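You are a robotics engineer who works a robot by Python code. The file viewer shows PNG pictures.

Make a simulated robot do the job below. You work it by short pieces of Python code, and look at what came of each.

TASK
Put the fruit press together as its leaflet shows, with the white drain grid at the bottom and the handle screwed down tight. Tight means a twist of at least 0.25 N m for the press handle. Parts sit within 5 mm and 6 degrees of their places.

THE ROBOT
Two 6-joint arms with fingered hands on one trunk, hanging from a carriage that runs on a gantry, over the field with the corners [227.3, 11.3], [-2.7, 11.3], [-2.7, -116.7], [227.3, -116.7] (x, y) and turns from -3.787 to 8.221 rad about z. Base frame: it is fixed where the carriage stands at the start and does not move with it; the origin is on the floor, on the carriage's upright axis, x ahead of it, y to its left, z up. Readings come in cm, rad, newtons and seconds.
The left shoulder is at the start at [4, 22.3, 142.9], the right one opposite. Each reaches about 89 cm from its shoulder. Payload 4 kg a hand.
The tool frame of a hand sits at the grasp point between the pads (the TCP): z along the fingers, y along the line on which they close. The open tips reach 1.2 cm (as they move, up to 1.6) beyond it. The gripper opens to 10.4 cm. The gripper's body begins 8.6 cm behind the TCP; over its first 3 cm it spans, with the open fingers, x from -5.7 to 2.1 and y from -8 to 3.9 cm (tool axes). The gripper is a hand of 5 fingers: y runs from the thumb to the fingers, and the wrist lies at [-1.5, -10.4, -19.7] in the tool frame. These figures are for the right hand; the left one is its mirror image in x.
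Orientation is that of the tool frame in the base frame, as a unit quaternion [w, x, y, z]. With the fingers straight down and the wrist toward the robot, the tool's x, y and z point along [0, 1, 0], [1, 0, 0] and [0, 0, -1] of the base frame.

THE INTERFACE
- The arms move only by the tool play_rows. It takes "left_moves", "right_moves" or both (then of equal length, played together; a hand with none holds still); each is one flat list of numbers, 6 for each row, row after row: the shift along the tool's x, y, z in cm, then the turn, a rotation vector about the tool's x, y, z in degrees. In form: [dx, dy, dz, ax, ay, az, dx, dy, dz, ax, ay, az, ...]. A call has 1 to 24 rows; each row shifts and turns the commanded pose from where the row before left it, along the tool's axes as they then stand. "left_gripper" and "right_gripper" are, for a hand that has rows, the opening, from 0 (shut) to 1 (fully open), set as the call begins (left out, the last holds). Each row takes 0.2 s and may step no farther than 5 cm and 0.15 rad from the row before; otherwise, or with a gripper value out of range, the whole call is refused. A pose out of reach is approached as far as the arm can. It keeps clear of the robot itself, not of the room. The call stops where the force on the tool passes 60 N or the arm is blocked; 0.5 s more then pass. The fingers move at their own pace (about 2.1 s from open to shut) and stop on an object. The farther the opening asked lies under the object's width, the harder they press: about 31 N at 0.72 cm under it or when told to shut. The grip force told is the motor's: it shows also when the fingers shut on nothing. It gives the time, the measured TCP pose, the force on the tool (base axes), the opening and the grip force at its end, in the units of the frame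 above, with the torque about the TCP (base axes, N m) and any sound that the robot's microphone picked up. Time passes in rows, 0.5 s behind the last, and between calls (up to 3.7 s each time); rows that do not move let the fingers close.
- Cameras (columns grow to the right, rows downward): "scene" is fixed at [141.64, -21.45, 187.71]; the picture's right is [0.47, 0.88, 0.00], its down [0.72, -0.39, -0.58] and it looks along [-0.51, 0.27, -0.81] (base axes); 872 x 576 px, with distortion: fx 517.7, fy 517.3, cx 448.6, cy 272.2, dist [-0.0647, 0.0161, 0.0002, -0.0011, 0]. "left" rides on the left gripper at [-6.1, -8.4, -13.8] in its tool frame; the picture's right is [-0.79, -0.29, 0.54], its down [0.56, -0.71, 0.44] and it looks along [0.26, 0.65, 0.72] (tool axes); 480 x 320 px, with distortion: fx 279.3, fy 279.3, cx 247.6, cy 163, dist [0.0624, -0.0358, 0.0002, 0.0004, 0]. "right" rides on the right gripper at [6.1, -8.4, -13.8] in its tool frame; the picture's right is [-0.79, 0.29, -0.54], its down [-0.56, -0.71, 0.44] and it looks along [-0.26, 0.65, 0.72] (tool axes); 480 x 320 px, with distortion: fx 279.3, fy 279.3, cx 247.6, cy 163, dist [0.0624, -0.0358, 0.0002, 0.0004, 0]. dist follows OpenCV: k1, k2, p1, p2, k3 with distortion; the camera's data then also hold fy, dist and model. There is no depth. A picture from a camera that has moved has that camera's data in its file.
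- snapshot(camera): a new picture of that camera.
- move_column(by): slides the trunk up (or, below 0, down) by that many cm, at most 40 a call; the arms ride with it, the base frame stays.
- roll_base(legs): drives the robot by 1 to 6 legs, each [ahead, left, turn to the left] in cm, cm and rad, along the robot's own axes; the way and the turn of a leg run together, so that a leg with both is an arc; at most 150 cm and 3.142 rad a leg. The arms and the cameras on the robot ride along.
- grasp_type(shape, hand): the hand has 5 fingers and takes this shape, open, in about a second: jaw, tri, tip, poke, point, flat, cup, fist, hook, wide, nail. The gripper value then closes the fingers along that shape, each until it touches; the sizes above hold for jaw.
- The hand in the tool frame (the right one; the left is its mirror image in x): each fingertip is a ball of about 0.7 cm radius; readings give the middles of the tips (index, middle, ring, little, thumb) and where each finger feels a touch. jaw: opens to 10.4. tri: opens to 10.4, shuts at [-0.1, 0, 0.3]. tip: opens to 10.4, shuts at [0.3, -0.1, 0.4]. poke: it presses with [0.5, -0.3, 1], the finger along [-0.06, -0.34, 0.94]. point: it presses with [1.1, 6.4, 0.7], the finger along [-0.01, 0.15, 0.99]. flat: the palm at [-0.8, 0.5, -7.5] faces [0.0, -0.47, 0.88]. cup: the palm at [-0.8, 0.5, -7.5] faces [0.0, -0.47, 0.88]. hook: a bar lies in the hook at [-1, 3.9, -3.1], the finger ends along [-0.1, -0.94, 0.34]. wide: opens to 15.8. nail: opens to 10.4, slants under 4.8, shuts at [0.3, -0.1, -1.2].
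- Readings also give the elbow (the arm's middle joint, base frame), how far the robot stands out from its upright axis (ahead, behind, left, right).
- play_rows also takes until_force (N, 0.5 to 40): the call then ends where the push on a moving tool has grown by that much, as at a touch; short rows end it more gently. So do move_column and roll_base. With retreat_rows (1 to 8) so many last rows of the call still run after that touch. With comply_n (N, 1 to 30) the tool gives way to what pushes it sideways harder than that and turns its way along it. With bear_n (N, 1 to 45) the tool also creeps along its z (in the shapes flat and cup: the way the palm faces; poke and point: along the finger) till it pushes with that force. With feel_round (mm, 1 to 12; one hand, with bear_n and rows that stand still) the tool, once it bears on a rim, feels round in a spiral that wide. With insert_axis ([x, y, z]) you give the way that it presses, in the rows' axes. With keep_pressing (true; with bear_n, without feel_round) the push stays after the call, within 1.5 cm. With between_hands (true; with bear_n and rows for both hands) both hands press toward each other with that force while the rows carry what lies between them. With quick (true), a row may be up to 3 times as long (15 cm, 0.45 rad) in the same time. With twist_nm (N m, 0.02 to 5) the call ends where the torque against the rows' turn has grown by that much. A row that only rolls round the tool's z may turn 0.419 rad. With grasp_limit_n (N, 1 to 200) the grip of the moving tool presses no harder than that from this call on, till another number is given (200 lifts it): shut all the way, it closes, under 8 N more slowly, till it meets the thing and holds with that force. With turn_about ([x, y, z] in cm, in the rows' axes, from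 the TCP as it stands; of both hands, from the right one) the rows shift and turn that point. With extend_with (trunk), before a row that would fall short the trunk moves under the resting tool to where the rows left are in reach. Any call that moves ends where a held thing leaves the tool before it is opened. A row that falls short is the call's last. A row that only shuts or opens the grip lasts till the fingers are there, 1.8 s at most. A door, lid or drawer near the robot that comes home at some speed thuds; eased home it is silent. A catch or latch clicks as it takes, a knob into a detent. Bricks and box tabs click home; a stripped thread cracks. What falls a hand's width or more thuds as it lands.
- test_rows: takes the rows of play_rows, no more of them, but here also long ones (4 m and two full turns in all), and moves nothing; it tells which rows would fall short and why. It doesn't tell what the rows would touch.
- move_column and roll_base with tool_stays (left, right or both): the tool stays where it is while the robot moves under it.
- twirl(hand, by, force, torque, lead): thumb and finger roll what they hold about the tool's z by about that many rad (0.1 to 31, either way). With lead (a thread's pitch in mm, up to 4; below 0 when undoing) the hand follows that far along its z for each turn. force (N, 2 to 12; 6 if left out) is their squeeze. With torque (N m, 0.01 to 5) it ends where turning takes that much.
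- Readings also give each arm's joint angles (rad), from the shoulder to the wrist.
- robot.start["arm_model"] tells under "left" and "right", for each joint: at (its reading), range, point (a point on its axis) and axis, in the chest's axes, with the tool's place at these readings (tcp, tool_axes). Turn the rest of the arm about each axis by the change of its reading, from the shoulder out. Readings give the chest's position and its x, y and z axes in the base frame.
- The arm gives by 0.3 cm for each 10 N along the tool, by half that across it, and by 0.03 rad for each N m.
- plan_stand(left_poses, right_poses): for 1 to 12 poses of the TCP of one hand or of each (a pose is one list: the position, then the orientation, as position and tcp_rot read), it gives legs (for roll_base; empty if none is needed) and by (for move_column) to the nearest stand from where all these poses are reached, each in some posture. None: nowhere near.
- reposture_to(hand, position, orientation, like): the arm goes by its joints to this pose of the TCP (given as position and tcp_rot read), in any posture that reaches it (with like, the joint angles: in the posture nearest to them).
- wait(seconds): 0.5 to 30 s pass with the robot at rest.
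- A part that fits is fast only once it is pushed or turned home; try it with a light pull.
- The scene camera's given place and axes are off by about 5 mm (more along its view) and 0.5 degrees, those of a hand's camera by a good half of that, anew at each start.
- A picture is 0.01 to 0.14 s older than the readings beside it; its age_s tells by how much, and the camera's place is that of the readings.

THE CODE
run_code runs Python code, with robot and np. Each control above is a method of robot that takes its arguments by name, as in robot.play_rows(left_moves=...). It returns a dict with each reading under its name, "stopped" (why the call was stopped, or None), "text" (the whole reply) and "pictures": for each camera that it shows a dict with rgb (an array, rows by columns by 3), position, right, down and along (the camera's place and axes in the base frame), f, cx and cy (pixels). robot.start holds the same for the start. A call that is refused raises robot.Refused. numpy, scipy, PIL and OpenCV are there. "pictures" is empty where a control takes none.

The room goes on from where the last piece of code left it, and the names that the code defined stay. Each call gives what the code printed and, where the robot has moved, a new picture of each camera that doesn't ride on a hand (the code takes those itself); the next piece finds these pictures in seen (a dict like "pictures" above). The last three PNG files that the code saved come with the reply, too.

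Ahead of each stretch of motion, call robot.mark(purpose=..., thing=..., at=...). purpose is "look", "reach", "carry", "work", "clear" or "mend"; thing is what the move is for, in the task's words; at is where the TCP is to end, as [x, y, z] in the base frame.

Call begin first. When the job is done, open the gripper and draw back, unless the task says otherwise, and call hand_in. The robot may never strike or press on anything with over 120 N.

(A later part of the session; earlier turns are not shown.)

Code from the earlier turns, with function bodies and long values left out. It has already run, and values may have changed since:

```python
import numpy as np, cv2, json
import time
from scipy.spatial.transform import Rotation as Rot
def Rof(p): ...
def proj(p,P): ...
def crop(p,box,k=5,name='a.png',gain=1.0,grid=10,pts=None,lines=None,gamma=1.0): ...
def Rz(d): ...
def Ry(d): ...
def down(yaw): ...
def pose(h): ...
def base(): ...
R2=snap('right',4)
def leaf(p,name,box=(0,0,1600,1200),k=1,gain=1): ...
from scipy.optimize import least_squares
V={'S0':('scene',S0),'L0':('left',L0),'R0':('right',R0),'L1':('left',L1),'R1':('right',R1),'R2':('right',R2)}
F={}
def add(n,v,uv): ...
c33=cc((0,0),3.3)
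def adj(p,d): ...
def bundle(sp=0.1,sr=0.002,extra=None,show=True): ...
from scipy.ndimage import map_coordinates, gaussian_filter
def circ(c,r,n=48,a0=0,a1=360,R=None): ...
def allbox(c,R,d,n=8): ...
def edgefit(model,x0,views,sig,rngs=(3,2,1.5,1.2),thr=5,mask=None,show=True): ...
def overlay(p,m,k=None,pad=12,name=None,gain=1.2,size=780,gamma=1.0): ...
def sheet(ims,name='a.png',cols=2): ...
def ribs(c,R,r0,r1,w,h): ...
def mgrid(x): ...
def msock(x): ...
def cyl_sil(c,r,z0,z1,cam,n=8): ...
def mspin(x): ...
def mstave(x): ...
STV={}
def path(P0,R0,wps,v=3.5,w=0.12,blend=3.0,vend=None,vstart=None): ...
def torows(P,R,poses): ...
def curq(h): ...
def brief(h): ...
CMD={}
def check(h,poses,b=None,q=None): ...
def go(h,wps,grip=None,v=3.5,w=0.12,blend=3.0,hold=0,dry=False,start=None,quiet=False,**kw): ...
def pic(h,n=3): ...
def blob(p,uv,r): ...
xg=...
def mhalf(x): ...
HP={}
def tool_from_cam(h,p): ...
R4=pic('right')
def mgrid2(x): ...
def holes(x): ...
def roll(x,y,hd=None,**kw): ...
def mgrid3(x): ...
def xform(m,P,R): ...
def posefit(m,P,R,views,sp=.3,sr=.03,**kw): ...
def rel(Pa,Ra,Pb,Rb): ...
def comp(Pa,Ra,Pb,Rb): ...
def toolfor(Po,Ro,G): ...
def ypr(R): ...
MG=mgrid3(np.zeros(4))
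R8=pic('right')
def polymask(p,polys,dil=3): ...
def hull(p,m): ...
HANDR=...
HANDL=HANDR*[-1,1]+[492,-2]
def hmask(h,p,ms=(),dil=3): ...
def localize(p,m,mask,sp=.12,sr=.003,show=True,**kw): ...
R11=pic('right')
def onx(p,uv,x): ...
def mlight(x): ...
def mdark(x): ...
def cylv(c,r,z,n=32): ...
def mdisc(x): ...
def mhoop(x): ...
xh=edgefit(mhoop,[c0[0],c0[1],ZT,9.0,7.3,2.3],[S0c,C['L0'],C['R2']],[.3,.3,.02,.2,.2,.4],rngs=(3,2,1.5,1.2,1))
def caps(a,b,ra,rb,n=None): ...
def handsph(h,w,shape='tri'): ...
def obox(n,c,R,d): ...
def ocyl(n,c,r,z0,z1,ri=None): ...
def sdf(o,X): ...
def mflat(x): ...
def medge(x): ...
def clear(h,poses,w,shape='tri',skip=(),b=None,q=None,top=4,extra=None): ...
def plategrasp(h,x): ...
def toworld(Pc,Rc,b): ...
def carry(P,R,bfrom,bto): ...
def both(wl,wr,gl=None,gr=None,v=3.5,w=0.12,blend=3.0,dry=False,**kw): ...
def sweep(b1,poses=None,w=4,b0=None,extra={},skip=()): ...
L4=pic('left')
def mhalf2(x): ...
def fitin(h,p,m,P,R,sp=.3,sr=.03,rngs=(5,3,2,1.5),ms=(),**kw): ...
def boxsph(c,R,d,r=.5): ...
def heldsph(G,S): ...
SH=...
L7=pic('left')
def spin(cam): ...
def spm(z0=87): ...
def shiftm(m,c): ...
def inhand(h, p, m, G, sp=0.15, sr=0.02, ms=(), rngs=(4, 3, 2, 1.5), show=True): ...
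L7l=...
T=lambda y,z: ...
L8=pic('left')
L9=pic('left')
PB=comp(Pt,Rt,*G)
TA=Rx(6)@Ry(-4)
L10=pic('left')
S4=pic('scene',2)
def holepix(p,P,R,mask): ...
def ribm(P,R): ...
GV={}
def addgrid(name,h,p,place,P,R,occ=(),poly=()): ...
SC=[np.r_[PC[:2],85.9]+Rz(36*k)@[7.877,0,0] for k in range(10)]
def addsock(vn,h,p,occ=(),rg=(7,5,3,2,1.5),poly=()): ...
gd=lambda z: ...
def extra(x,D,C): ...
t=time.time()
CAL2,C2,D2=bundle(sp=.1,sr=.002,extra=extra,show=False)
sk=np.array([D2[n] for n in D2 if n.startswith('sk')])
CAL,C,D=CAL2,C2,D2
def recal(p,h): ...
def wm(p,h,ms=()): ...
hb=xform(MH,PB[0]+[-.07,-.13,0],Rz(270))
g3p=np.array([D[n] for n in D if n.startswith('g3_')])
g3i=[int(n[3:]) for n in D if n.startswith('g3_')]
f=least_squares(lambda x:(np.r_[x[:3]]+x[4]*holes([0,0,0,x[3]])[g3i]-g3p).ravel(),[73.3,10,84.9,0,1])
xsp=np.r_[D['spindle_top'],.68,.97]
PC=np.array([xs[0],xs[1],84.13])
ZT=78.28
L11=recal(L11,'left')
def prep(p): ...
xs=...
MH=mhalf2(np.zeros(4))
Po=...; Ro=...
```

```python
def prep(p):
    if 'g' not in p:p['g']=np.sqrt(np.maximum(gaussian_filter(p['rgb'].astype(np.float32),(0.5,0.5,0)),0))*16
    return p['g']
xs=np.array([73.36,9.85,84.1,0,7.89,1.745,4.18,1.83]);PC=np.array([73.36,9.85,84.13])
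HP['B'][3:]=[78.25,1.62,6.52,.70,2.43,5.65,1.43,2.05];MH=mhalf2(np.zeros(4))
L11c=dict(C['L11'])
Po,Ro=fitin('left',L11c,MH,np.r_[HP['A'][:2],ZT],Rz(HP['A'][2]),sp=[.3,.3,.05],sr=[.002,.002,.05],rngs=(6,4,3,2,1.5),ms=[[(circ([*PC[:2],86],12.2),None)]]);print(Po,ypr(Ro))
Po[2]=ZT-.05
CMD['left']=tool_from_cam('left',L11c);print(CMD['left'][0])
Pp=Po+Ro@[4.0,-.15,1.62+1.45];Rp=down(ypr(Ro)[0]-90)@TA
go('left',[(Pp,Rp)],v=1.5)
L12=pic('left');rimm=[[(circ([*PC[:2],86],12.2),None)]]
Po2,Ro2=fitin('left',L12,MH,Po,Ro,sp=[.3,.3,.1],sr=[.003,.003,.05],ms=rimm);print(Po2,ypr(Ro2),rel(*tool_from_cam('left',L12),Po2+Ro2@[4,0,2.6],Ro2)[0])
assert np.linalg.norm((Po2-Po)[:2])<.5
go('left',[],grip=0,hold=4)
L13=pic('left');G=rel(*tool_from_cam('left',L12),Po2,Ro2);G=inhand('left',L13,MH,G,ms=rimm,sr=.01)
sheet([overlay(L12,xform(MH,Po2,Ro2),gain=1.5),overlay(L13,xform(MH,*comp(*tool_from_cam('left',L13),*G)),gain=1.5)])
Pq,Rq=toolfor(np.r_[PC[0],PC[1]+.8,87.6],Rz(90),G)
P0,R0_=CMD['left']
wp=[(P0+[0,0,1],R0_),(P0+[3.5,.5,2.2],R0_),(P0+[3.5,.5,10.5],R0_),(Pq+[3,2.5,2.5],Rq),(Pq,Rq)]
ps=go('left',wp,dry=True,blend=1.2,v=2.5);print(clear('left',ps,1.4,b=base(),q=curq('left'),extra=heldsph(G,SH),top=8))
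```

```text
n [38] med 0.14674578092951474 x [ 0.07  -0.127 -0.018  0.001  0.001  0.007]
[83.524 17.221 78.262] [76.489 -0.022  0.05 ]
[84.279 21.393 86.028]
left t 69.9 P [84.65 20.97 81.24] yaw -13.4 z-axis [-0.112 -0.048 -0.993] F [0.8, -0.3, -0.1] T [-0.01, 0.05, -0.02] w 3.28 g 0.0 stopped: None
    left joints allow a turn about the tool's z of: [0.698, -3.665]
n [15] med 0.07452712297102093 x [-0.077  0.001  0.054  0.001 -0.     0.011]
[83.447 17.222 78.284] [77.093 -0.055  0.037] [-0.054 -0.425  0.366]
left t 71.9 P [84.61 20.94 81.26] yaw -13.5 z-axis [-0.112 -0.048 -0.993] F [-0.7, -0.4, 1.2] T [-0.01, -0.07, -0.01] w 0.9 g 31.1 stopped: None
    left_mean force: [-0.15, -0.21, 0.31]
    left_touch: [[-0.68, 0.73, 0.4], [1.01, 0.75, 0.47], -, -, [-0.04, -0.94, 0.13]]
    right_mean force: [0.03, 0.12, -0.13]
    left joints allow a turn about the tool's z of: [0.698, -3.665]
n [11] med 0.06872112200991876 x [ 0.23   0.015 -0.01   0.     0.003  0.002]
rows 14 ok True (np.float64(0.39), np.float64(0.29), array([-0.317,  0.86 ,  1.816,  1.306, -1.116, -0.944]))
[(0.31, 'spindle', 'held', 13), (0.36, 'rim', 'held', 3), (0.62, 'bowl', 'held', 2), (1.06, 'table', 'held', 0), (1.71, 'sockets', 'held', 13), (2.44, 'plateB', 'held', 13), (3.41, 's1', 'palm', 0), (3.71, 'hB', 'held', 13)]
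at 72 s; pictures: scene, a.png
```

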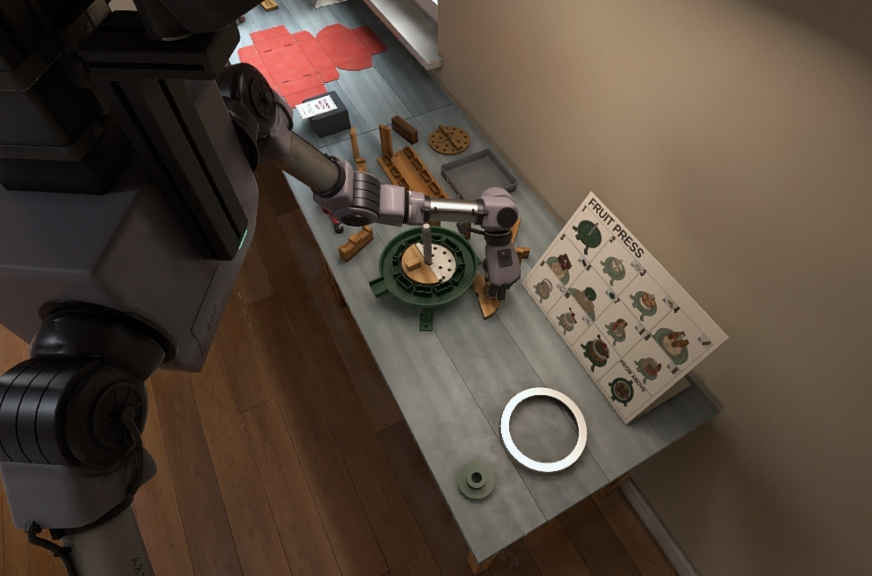

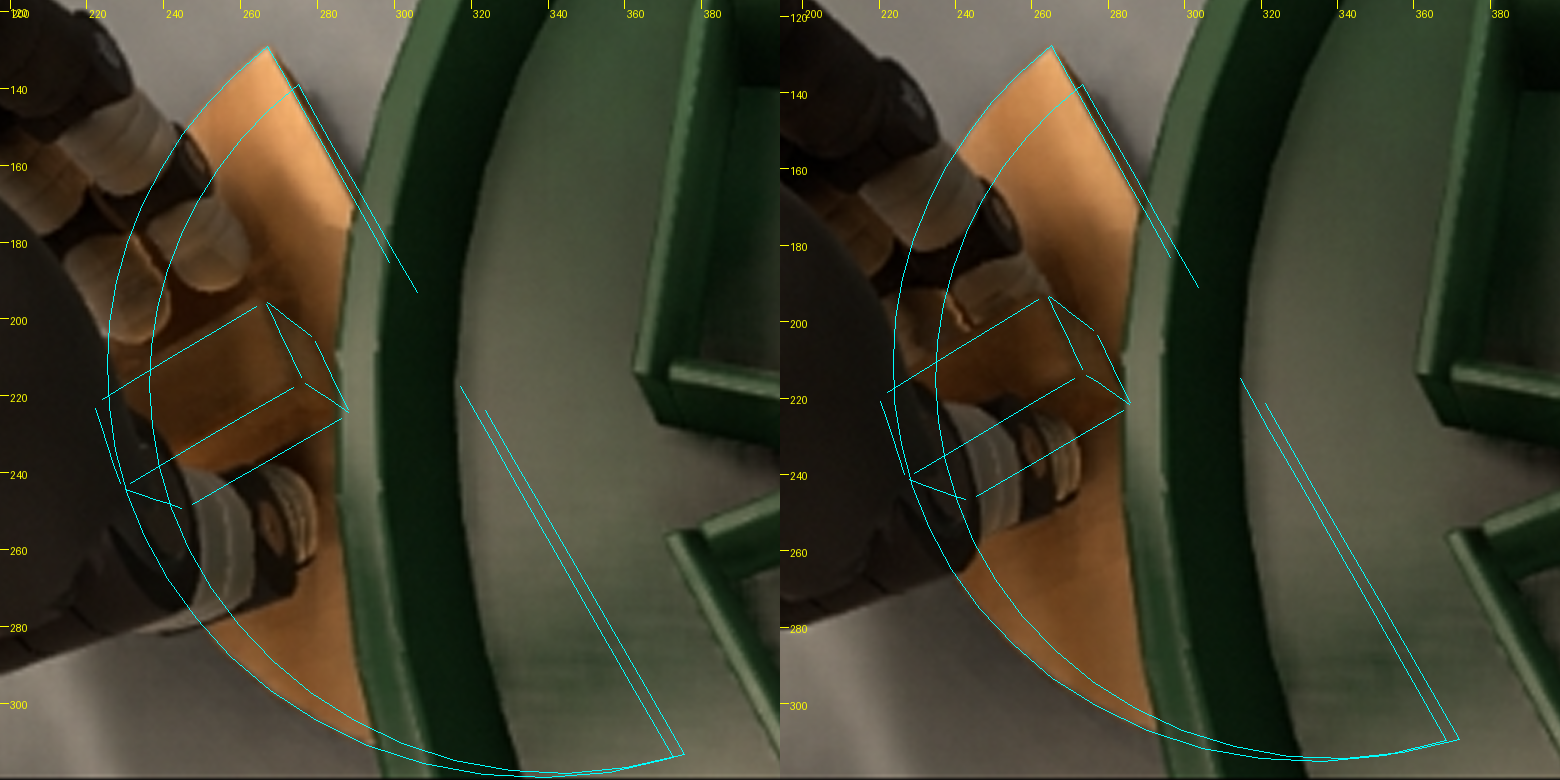

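```python
wp=[(P0+[0,0,.9],R0_),(P0+[4.8,1.3,1.8],R0_),(P0+[4.8,1.3,10.5],R0_),(Pq+[3,2.5,2.5],Rq),(Pq,Rq)]
ps=go('left',wp,dry=True,blend=1.2,v=2.5);cl_=clear('left',ps,1.4,b=base(),q=curq('left'),extra=heldsph(G,SH),top=8);print(cl_)
robot.mark(purpose='carry',thing='half plate',at=(Pq+[0,-.7,-2.7]).tolist())
go('left',wp,blend=1.2,v=2.5)
L14=pic('left');G=inhand('left',L14,MH,G,ms=[spm()],sr=.015);Po,Ro=comp(*tool_from_cam('left',L14),*G)
PBm=xform(MH,np.array([73.35,9.8,84.95]),Rz(270))
def locpress(h,p,held,m,sp=.12,sr=.002,rngs=(5,3,2,1.5),occ=()):
    top=[(circ(xsp[:3],.68,16),None)]
    q=localize(p,m+spin(p['position'])+top,hmask(h,p,list(held)+list(occ)),sp=sp,sr=sr,rngs=rngs);return q
L14l=locpress('left',L14,[xform(MH,Po,Ro)],msock(xs)+ribs(np.array([73.42,9.93,84.95]),Rz(0),1.43,6.12,1.1,1.58)+PBm)
Pt,Rt=tool_from_cam('left',L14l);Po,Ro=comp(Pt,Rt,*G);print(Pt,Po,ypr(Ro))
crop(L14l,(180,40,480,320),5,'a.png',1.4,grid=20,lines=[l for l,_ in xform(MH,Po,Ro)+PBm+msock(xs)+cyl_sil(np.r_[PC[:2],0],.97,87,98.5,L14l['position'])]+[circ(xsp[:3],.68)],gamma=.8)
```

```text
rows 15 ok True (np.float64(0.4), np.float64(0.29), array([-0.317,  0.86 ,  1.816,  1.306, -1.116, -0.944]))
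[(0.31, 'spindle', 'held', 14), (0.97, 'table', 'held', 0), (1.71, 'sockets', 'held', 14), (1.81, 'rim', 'held', 4), (1.97, 'bowl', 'held', 1), (2.44, 'plateB', 'held', 14), (3.36, 's1', 'palm', 0), (3.71, 'hB', 'held', 14)]
left t 75.4 P [73.53 14.39 90.51] yaw -0.6 z-axis [-0.096 -0.073 -0.993] F [0.2, 0.1, -0.5] T [0.01, 0.0, 0.01] w 0.88 g 31.1 stopped: None
    left_touch: [[-0.63, 0.75, 0.45], [0.98, 0.72, 0.43], -, -, [0.01, -0.88, 0.14]]
    left joints allow a turn about the tool's z of: [1.047, -3.142]
n [33] med 0.2696150028171813 x [ 0.045  0.003  0.192  0.005  0.012 -0.01 ]
n [209] med 0.48425384577864805 x [-0.008  0.05   0.043  0.002 -0.002 -0.002]
[73.607 14.48  90.365] [73.351 10.488 87.616] [89.715 -0.257  0.834]
at 75 s; pictures: scene, a.png
```

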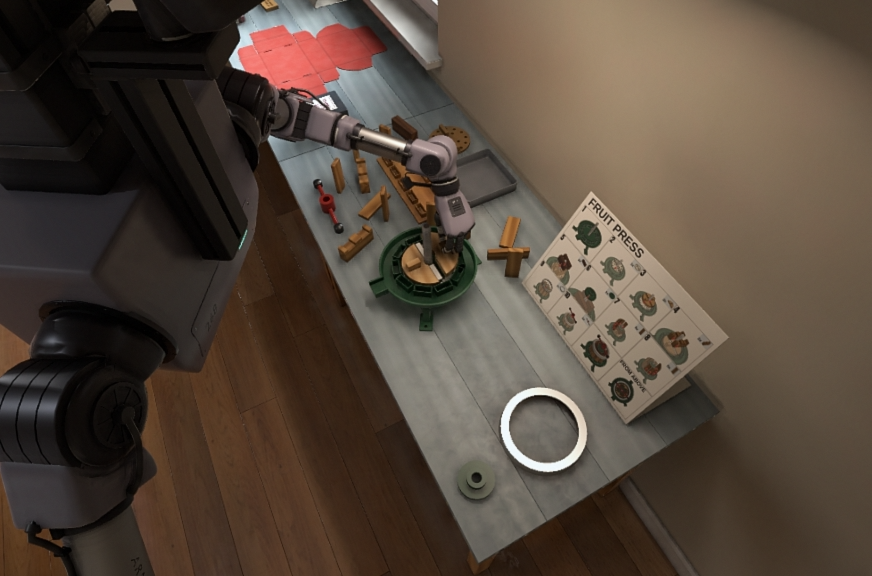

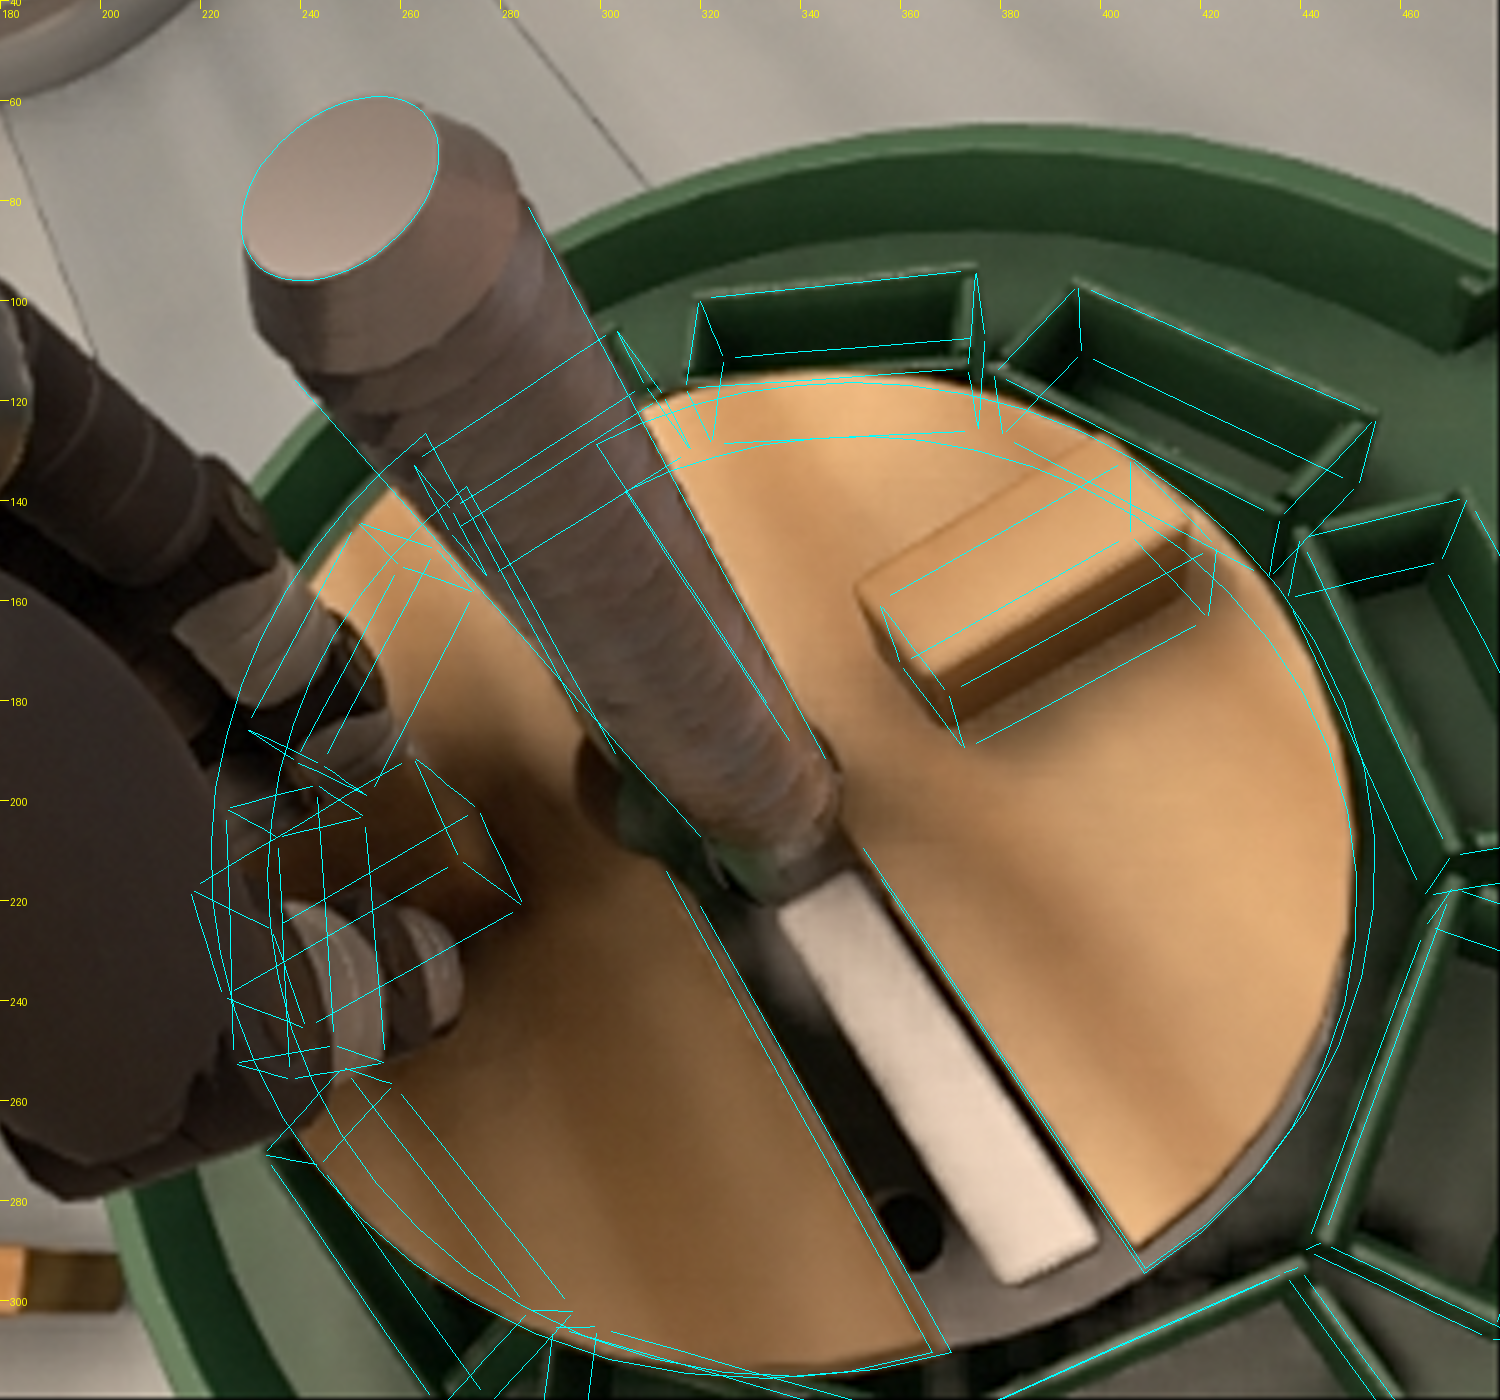

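```python
def mhn(x):
    a=np.degrees(np.arccos(.70/x[3]))
    return xform(MH+[(circ([0,0,1.62],x[3],8,-a,a),None)],np.r_[x[:2],84.95],Rz(x[2]))
xB=edgefit(mhn,[73.62,9.85,270,1.2],[wm(L14l,'left',[spm()]),],[.3,.3,3,.1],rngs=(3,2,1.5))
S4c=recal(S4,'scene');edgefit(mhn,xB,[wm(S4c,'scene',[spm()])],[.3,.3,3,.01],rngs=(1.5,1))
a=np.degrees(np.arccos(.70/1.2));MHn=MH+[(circ([0,0,1.62],1.2,8,-a,a),None)]
G1=rel(*tool_from_cam('left',L12),Po2,Ro2)
G=inhand('left',L14,MHn,(G1[0]+[0,.3,0],G1[1]),ms=[spm()],sp=.15,sr=[.015,.006,.01],rngs=(4,3,2,1.5))
Po,Ro=comp(Pt,Rt,*G);print(Po,ypr(Ro),G[0]+G[1]@[4,0,2.6])
crop(L14l,(200,100,480,320),5.5,'a.png',1.6,grid=20,lines=[l for l,_ in xform(MHn,Po,Ro)+mhn(xB)],gamma=.8)
```

```text
n [65] med 0.6083667135565648 x [ 73.586   9.893 271.046   1.2  ]
n [73] med 0.18300856210628497 x [ 73.477   9.92  269.969   1.2  ]
n [42] med 0.25435862189612 x [-0.057  0.109  0.118 -0.002  0.002 -0.008]
[73.368 10.504 87.546] [89.739  0.141  0.041] [ 0.047 -0.196  0.246]
at 75 s; pictures: a.png
```

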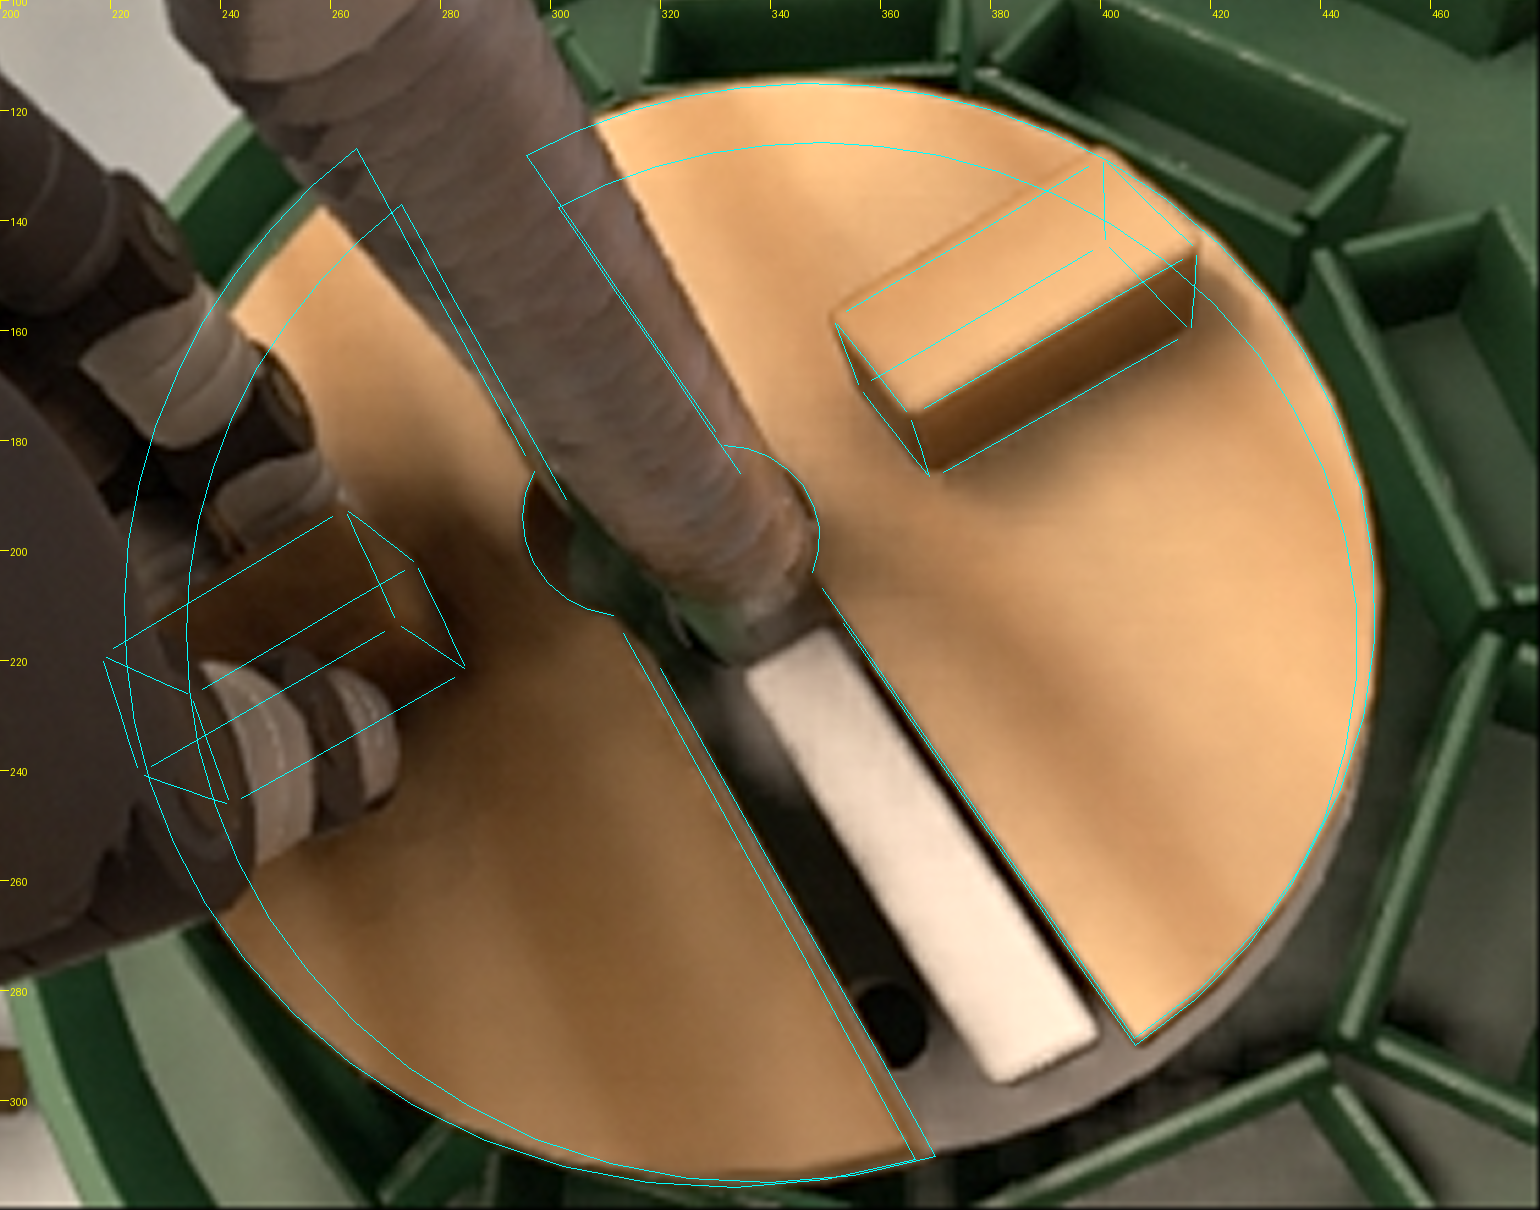

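```python
CMD['left']=(Pt,Rt)
T=lambda y,z:toolfor(np.r_[73.36,y,z],Rz(90),G)
go('left',[T(10.0,86.9)],v=.8,w=.04)
r=go('left',[T(10.0,84.4)],v=.5,until_force=3)
L15=pic('left');G=inhand('left',L15,MHn,G,ms=[spm()],sp=.08,sr=[.01,.005,.007]);Po,Ro=comp(*tool_from_cam('left',L15),*G)
PBm=mhn(xB)
L15l=locpress('left',L15,[xform(MH,Po,Ro)],msock(xs)+ribs(np.array([73.42,9.93,84.95]),Rz(0),1.43,6.12,1.1,1.58)+PBm)
Pt,Rt=tool_from_cam('left',L15l);Po,Ro=comp(Pt,Rt,*G);print(Pt,Po,ypr(Ro))
crop(L15l,(200,100,480,320),5.5,'a.png',1.6,grid=20,lines=[l for l,_ in xform(MHn,Po,Ro)+mhn(xB)],gamma=.8)
```

```text
left t 76.2 P [73.58 13.96 89.98] yaw -0.6 z-axis [-0.098 -0.072 -0.993] F [-0.9, 0.8, -0.9] T [0.03, -0.01, -0.03] w 0.88 g 31.2 stopped: None
    left_touch: [[-0.61, 0.73, 0.34], [1.02, 0.68, 0.42], -, -, [-0.04, -0.81, 0.22]]
    left joints allow a turn about the tool's z of: [1.047, -3.142]
left t 77.9 P [73.62 13.85 88.32] yaw -0.6 z-axis [-0.093 -0.073 -0.993] F [-0.5, 1.1, 1.0] T [0.02, -0.11, 0.0] w 0.88 g 31.5 stopped: stopped in row 6 (left hand): the force on the tool changed by as much as was asked; the commanded pose now lies on the row's line, as far along as the tool got
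    left_touch: [[-0.61, 0.7, 0.41], [1.01, 0.76, 0.37], -, -, [-0.1, -0.98, 0.17]]
    left joints allow a turn about the tool's z of: [1.047, -3.316]
    stopped in row 6 (left hand): the force on the tool changed by as much as was asked; the commanded pose now lies on the row's line, as far along as the tool got
n [27] med 0.16584963533988548 x [ 0.043  0.066 -0.02  -0.047  0.002  0.012]
n [243] med 0.6112233031141022 x [-0.165 -0.19  -0.005  0.001 -0.005  0.004]
[73.72  13.991 88.186] [73.55   9.95  85.536] [90.201  2.827  0.184]
at 78 s; pictures: scene, a.png
```

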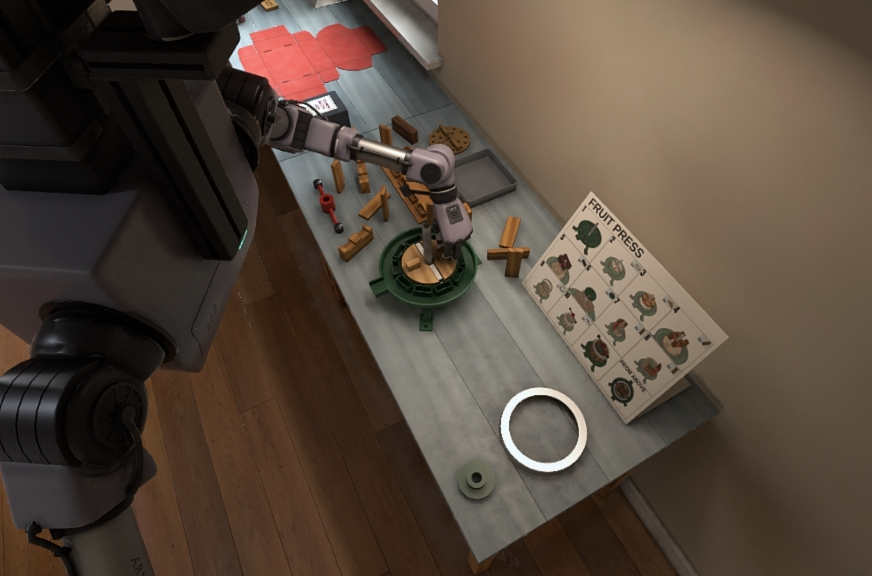

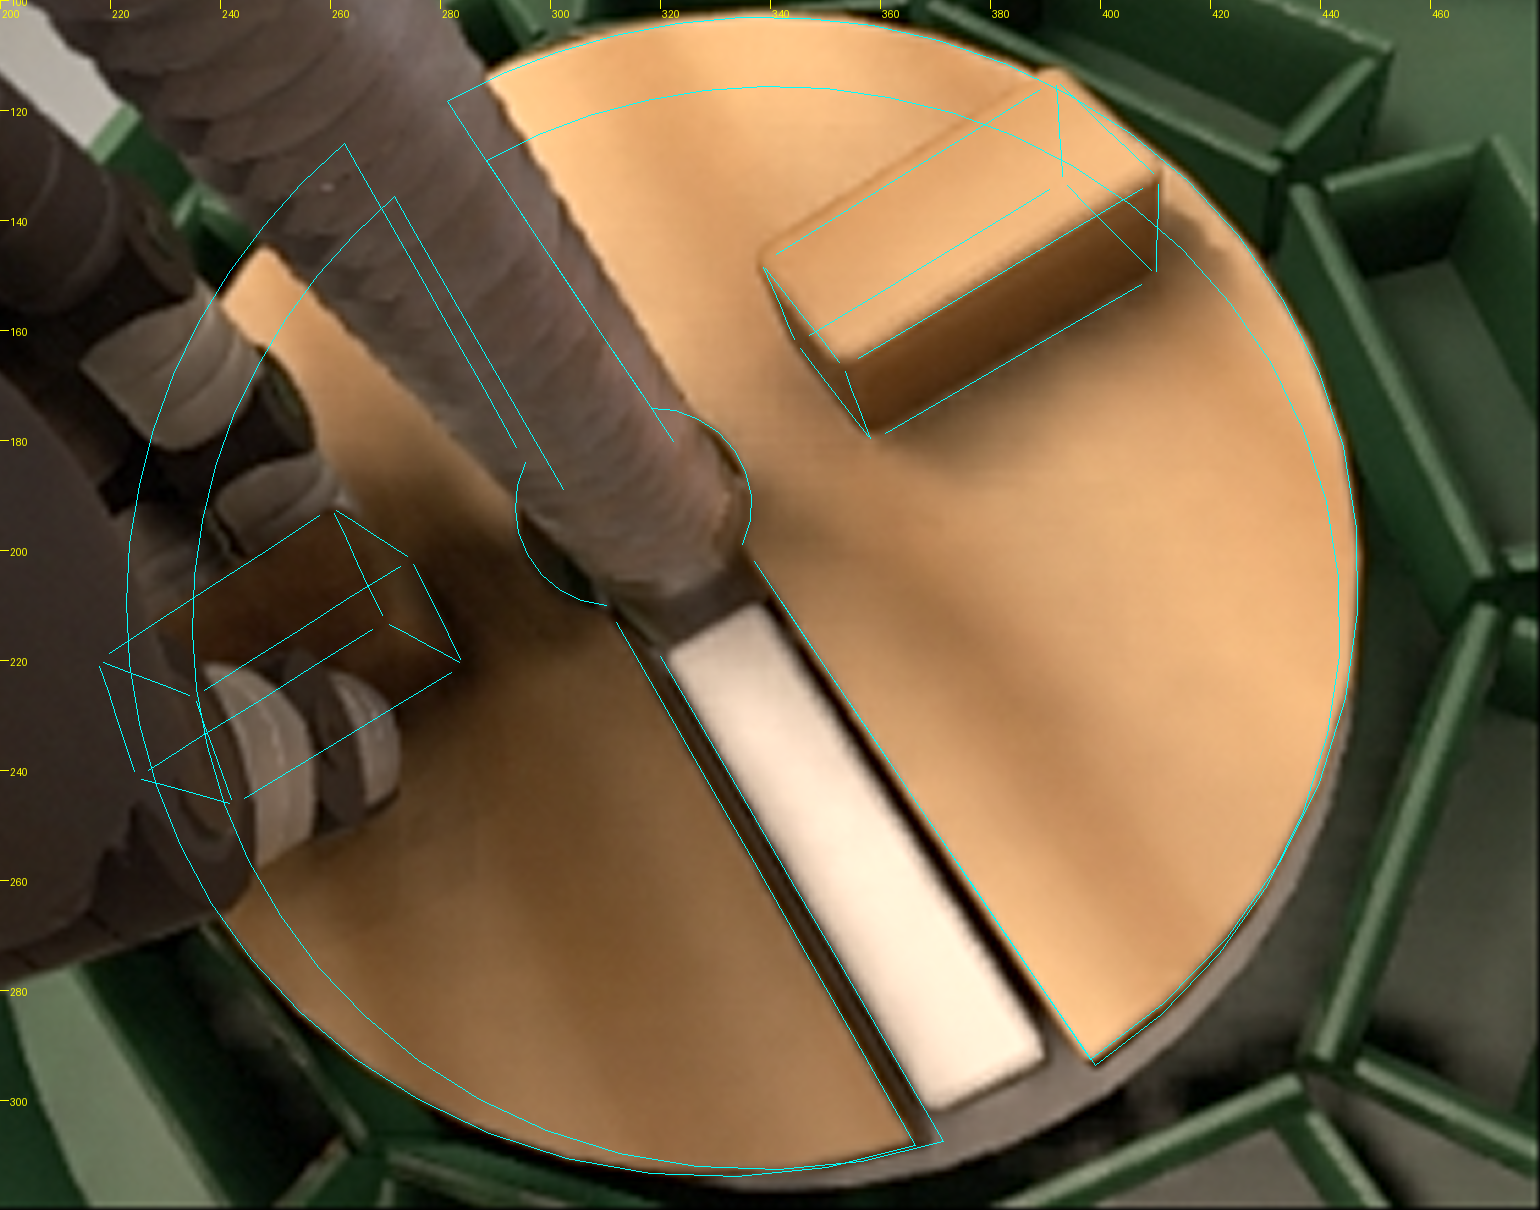

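```python
P0,R0_=pose('left');piv=np.array([79.7,10.8,84.95]);Q=Ry(-3.2)
r=go('left',[(piv+Q@(P0-piv)+[-.08,0,-.03],Q@R0_)],v=.15,w=.02,hold=1)
robot.mark(purpose='clear',thing='half plate',at=[70,20,104])
go('left',[],grip=0.27,hold=2)
L16=pic('left')
L16l=locpress('left',L16,[xform(MH,np.r_[PC[:2],84.95],Rz(90))],msock(xs)+ribs(np.array([73.42,9.93,84.95]),Rz(0),1.43,6.12,1.1,1.58)+PBm)
xA=edgefit(mhn,[73.4,9.95,90,1.2],[wm(L16l,'left',[spm()]),],[.3,.3,3,.01],rngs=(4,3,2,1.5))
crop(L16l,(200,100,480,320),5.5,'a.png',1.6,grid=20,lines=[l for l,_ in mhn(xA)+mhn(xB)],gamma=.8)
crop(recal(R2,'right'),(185,85,245,145),24,'b.png',1.0,grid=0)
leaf(recal(R4,'right'),'c.png',(1200,850,1560,1200),4)
```

```text
left t 79.2 P [73.54 14.13 88.16] yaw -0.5 z-axis [-0.038 -0.075 -0.996] F [0.8, -0.8, 8.7] T [0.0, -0.02, 0.02] w 0.87 g 30.8 stopped: None
    left_touch: [[-0.65, 0.64, 0.38], [1.03, 0.64, 0.31], -, -, [0.07, -0.97, 0.24]]
    left joints allow a turn about the tool's z of: [1.047, -3.316]
left t 81.9 P [73.52 14.12 88.2 ] yaw -0.5 z-axis [-0.041 -0.075 -0.996] F [0.2, -1.0, 0.0] T [-0.02, -0.01, -0.02] w 2.77 g 0.1 stopped: None
    left_mean force: [0.21, -0.07, 0.3]
    right_mean force: [-0.15, -0.06, -0.07]
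    left joints allow a turn about the tool's z of: [1.047, -3.316]
n [237] med 0.5639713552014003 x [-0.251 -0.076 -0.003  0.004 -0.019 -0.001]
n [34] med 0.4288738478748238 x [73.463 10.123 93.218  1.203]
Traceback (most recent call last):
  File "code57", line 10, in <module>
    crop(recal(R2,'right'),(185,85,245,145),24,'b.png',1.0,grid=0)
         ~~~~~^^^^^^^^^^^^
  File "code51", line 4, in recal
    q=adj(p['raw'],CAL[h]);q['raw']=p['raw'];q['pose']=p.get('pose');return q
          ~^^^^^^^
KeyError: 'raw'
at 82 s; pictures: scene, a.png
```

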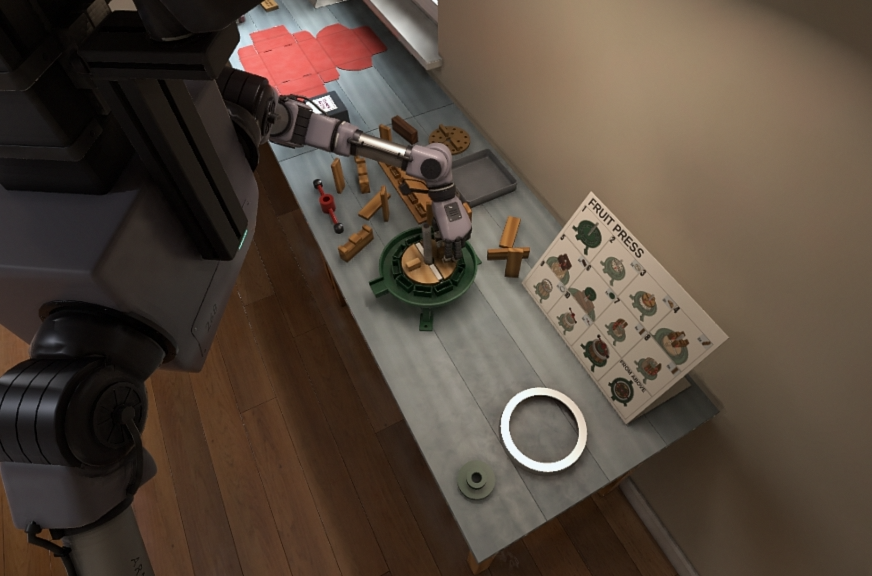

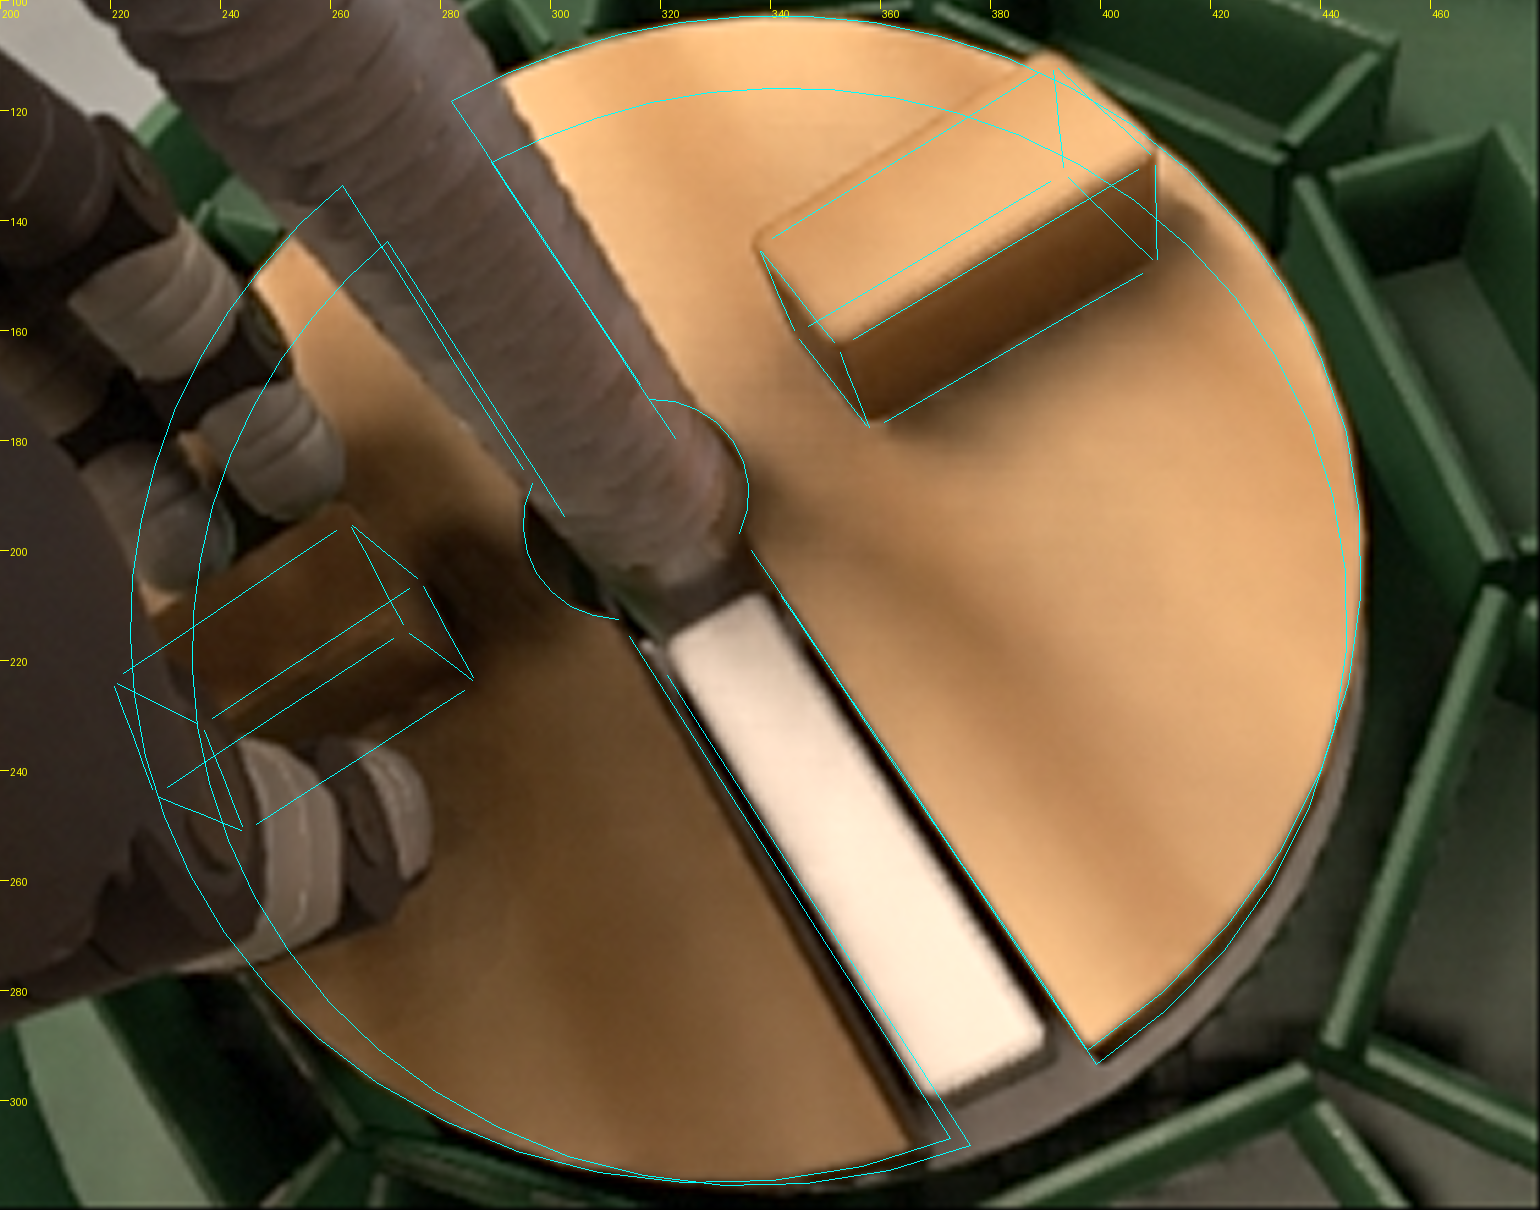

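```python
ZT=78.12
TL=D['leaf_tl'].copy();TR=D['leaf_tr'].copy();BL=D['leaf_bl'].copy();print(TL,TR,BL)
leaf(C['R2'],'a.png',(1180,180,1560,500),4)
leaf(C['L4'],'b.png',(40,560,820,840),2,1.2)
leaf(recal(R4,'right'),'c.png',(1200,850,1560,1200),4,1.2)
```

```text
[ 85.291  45.071 104.579] [127.091  45.139 104.533] [85.368 30.159 78.56 ]
at 82 s; pictures: a.png, b.png, c.png
```

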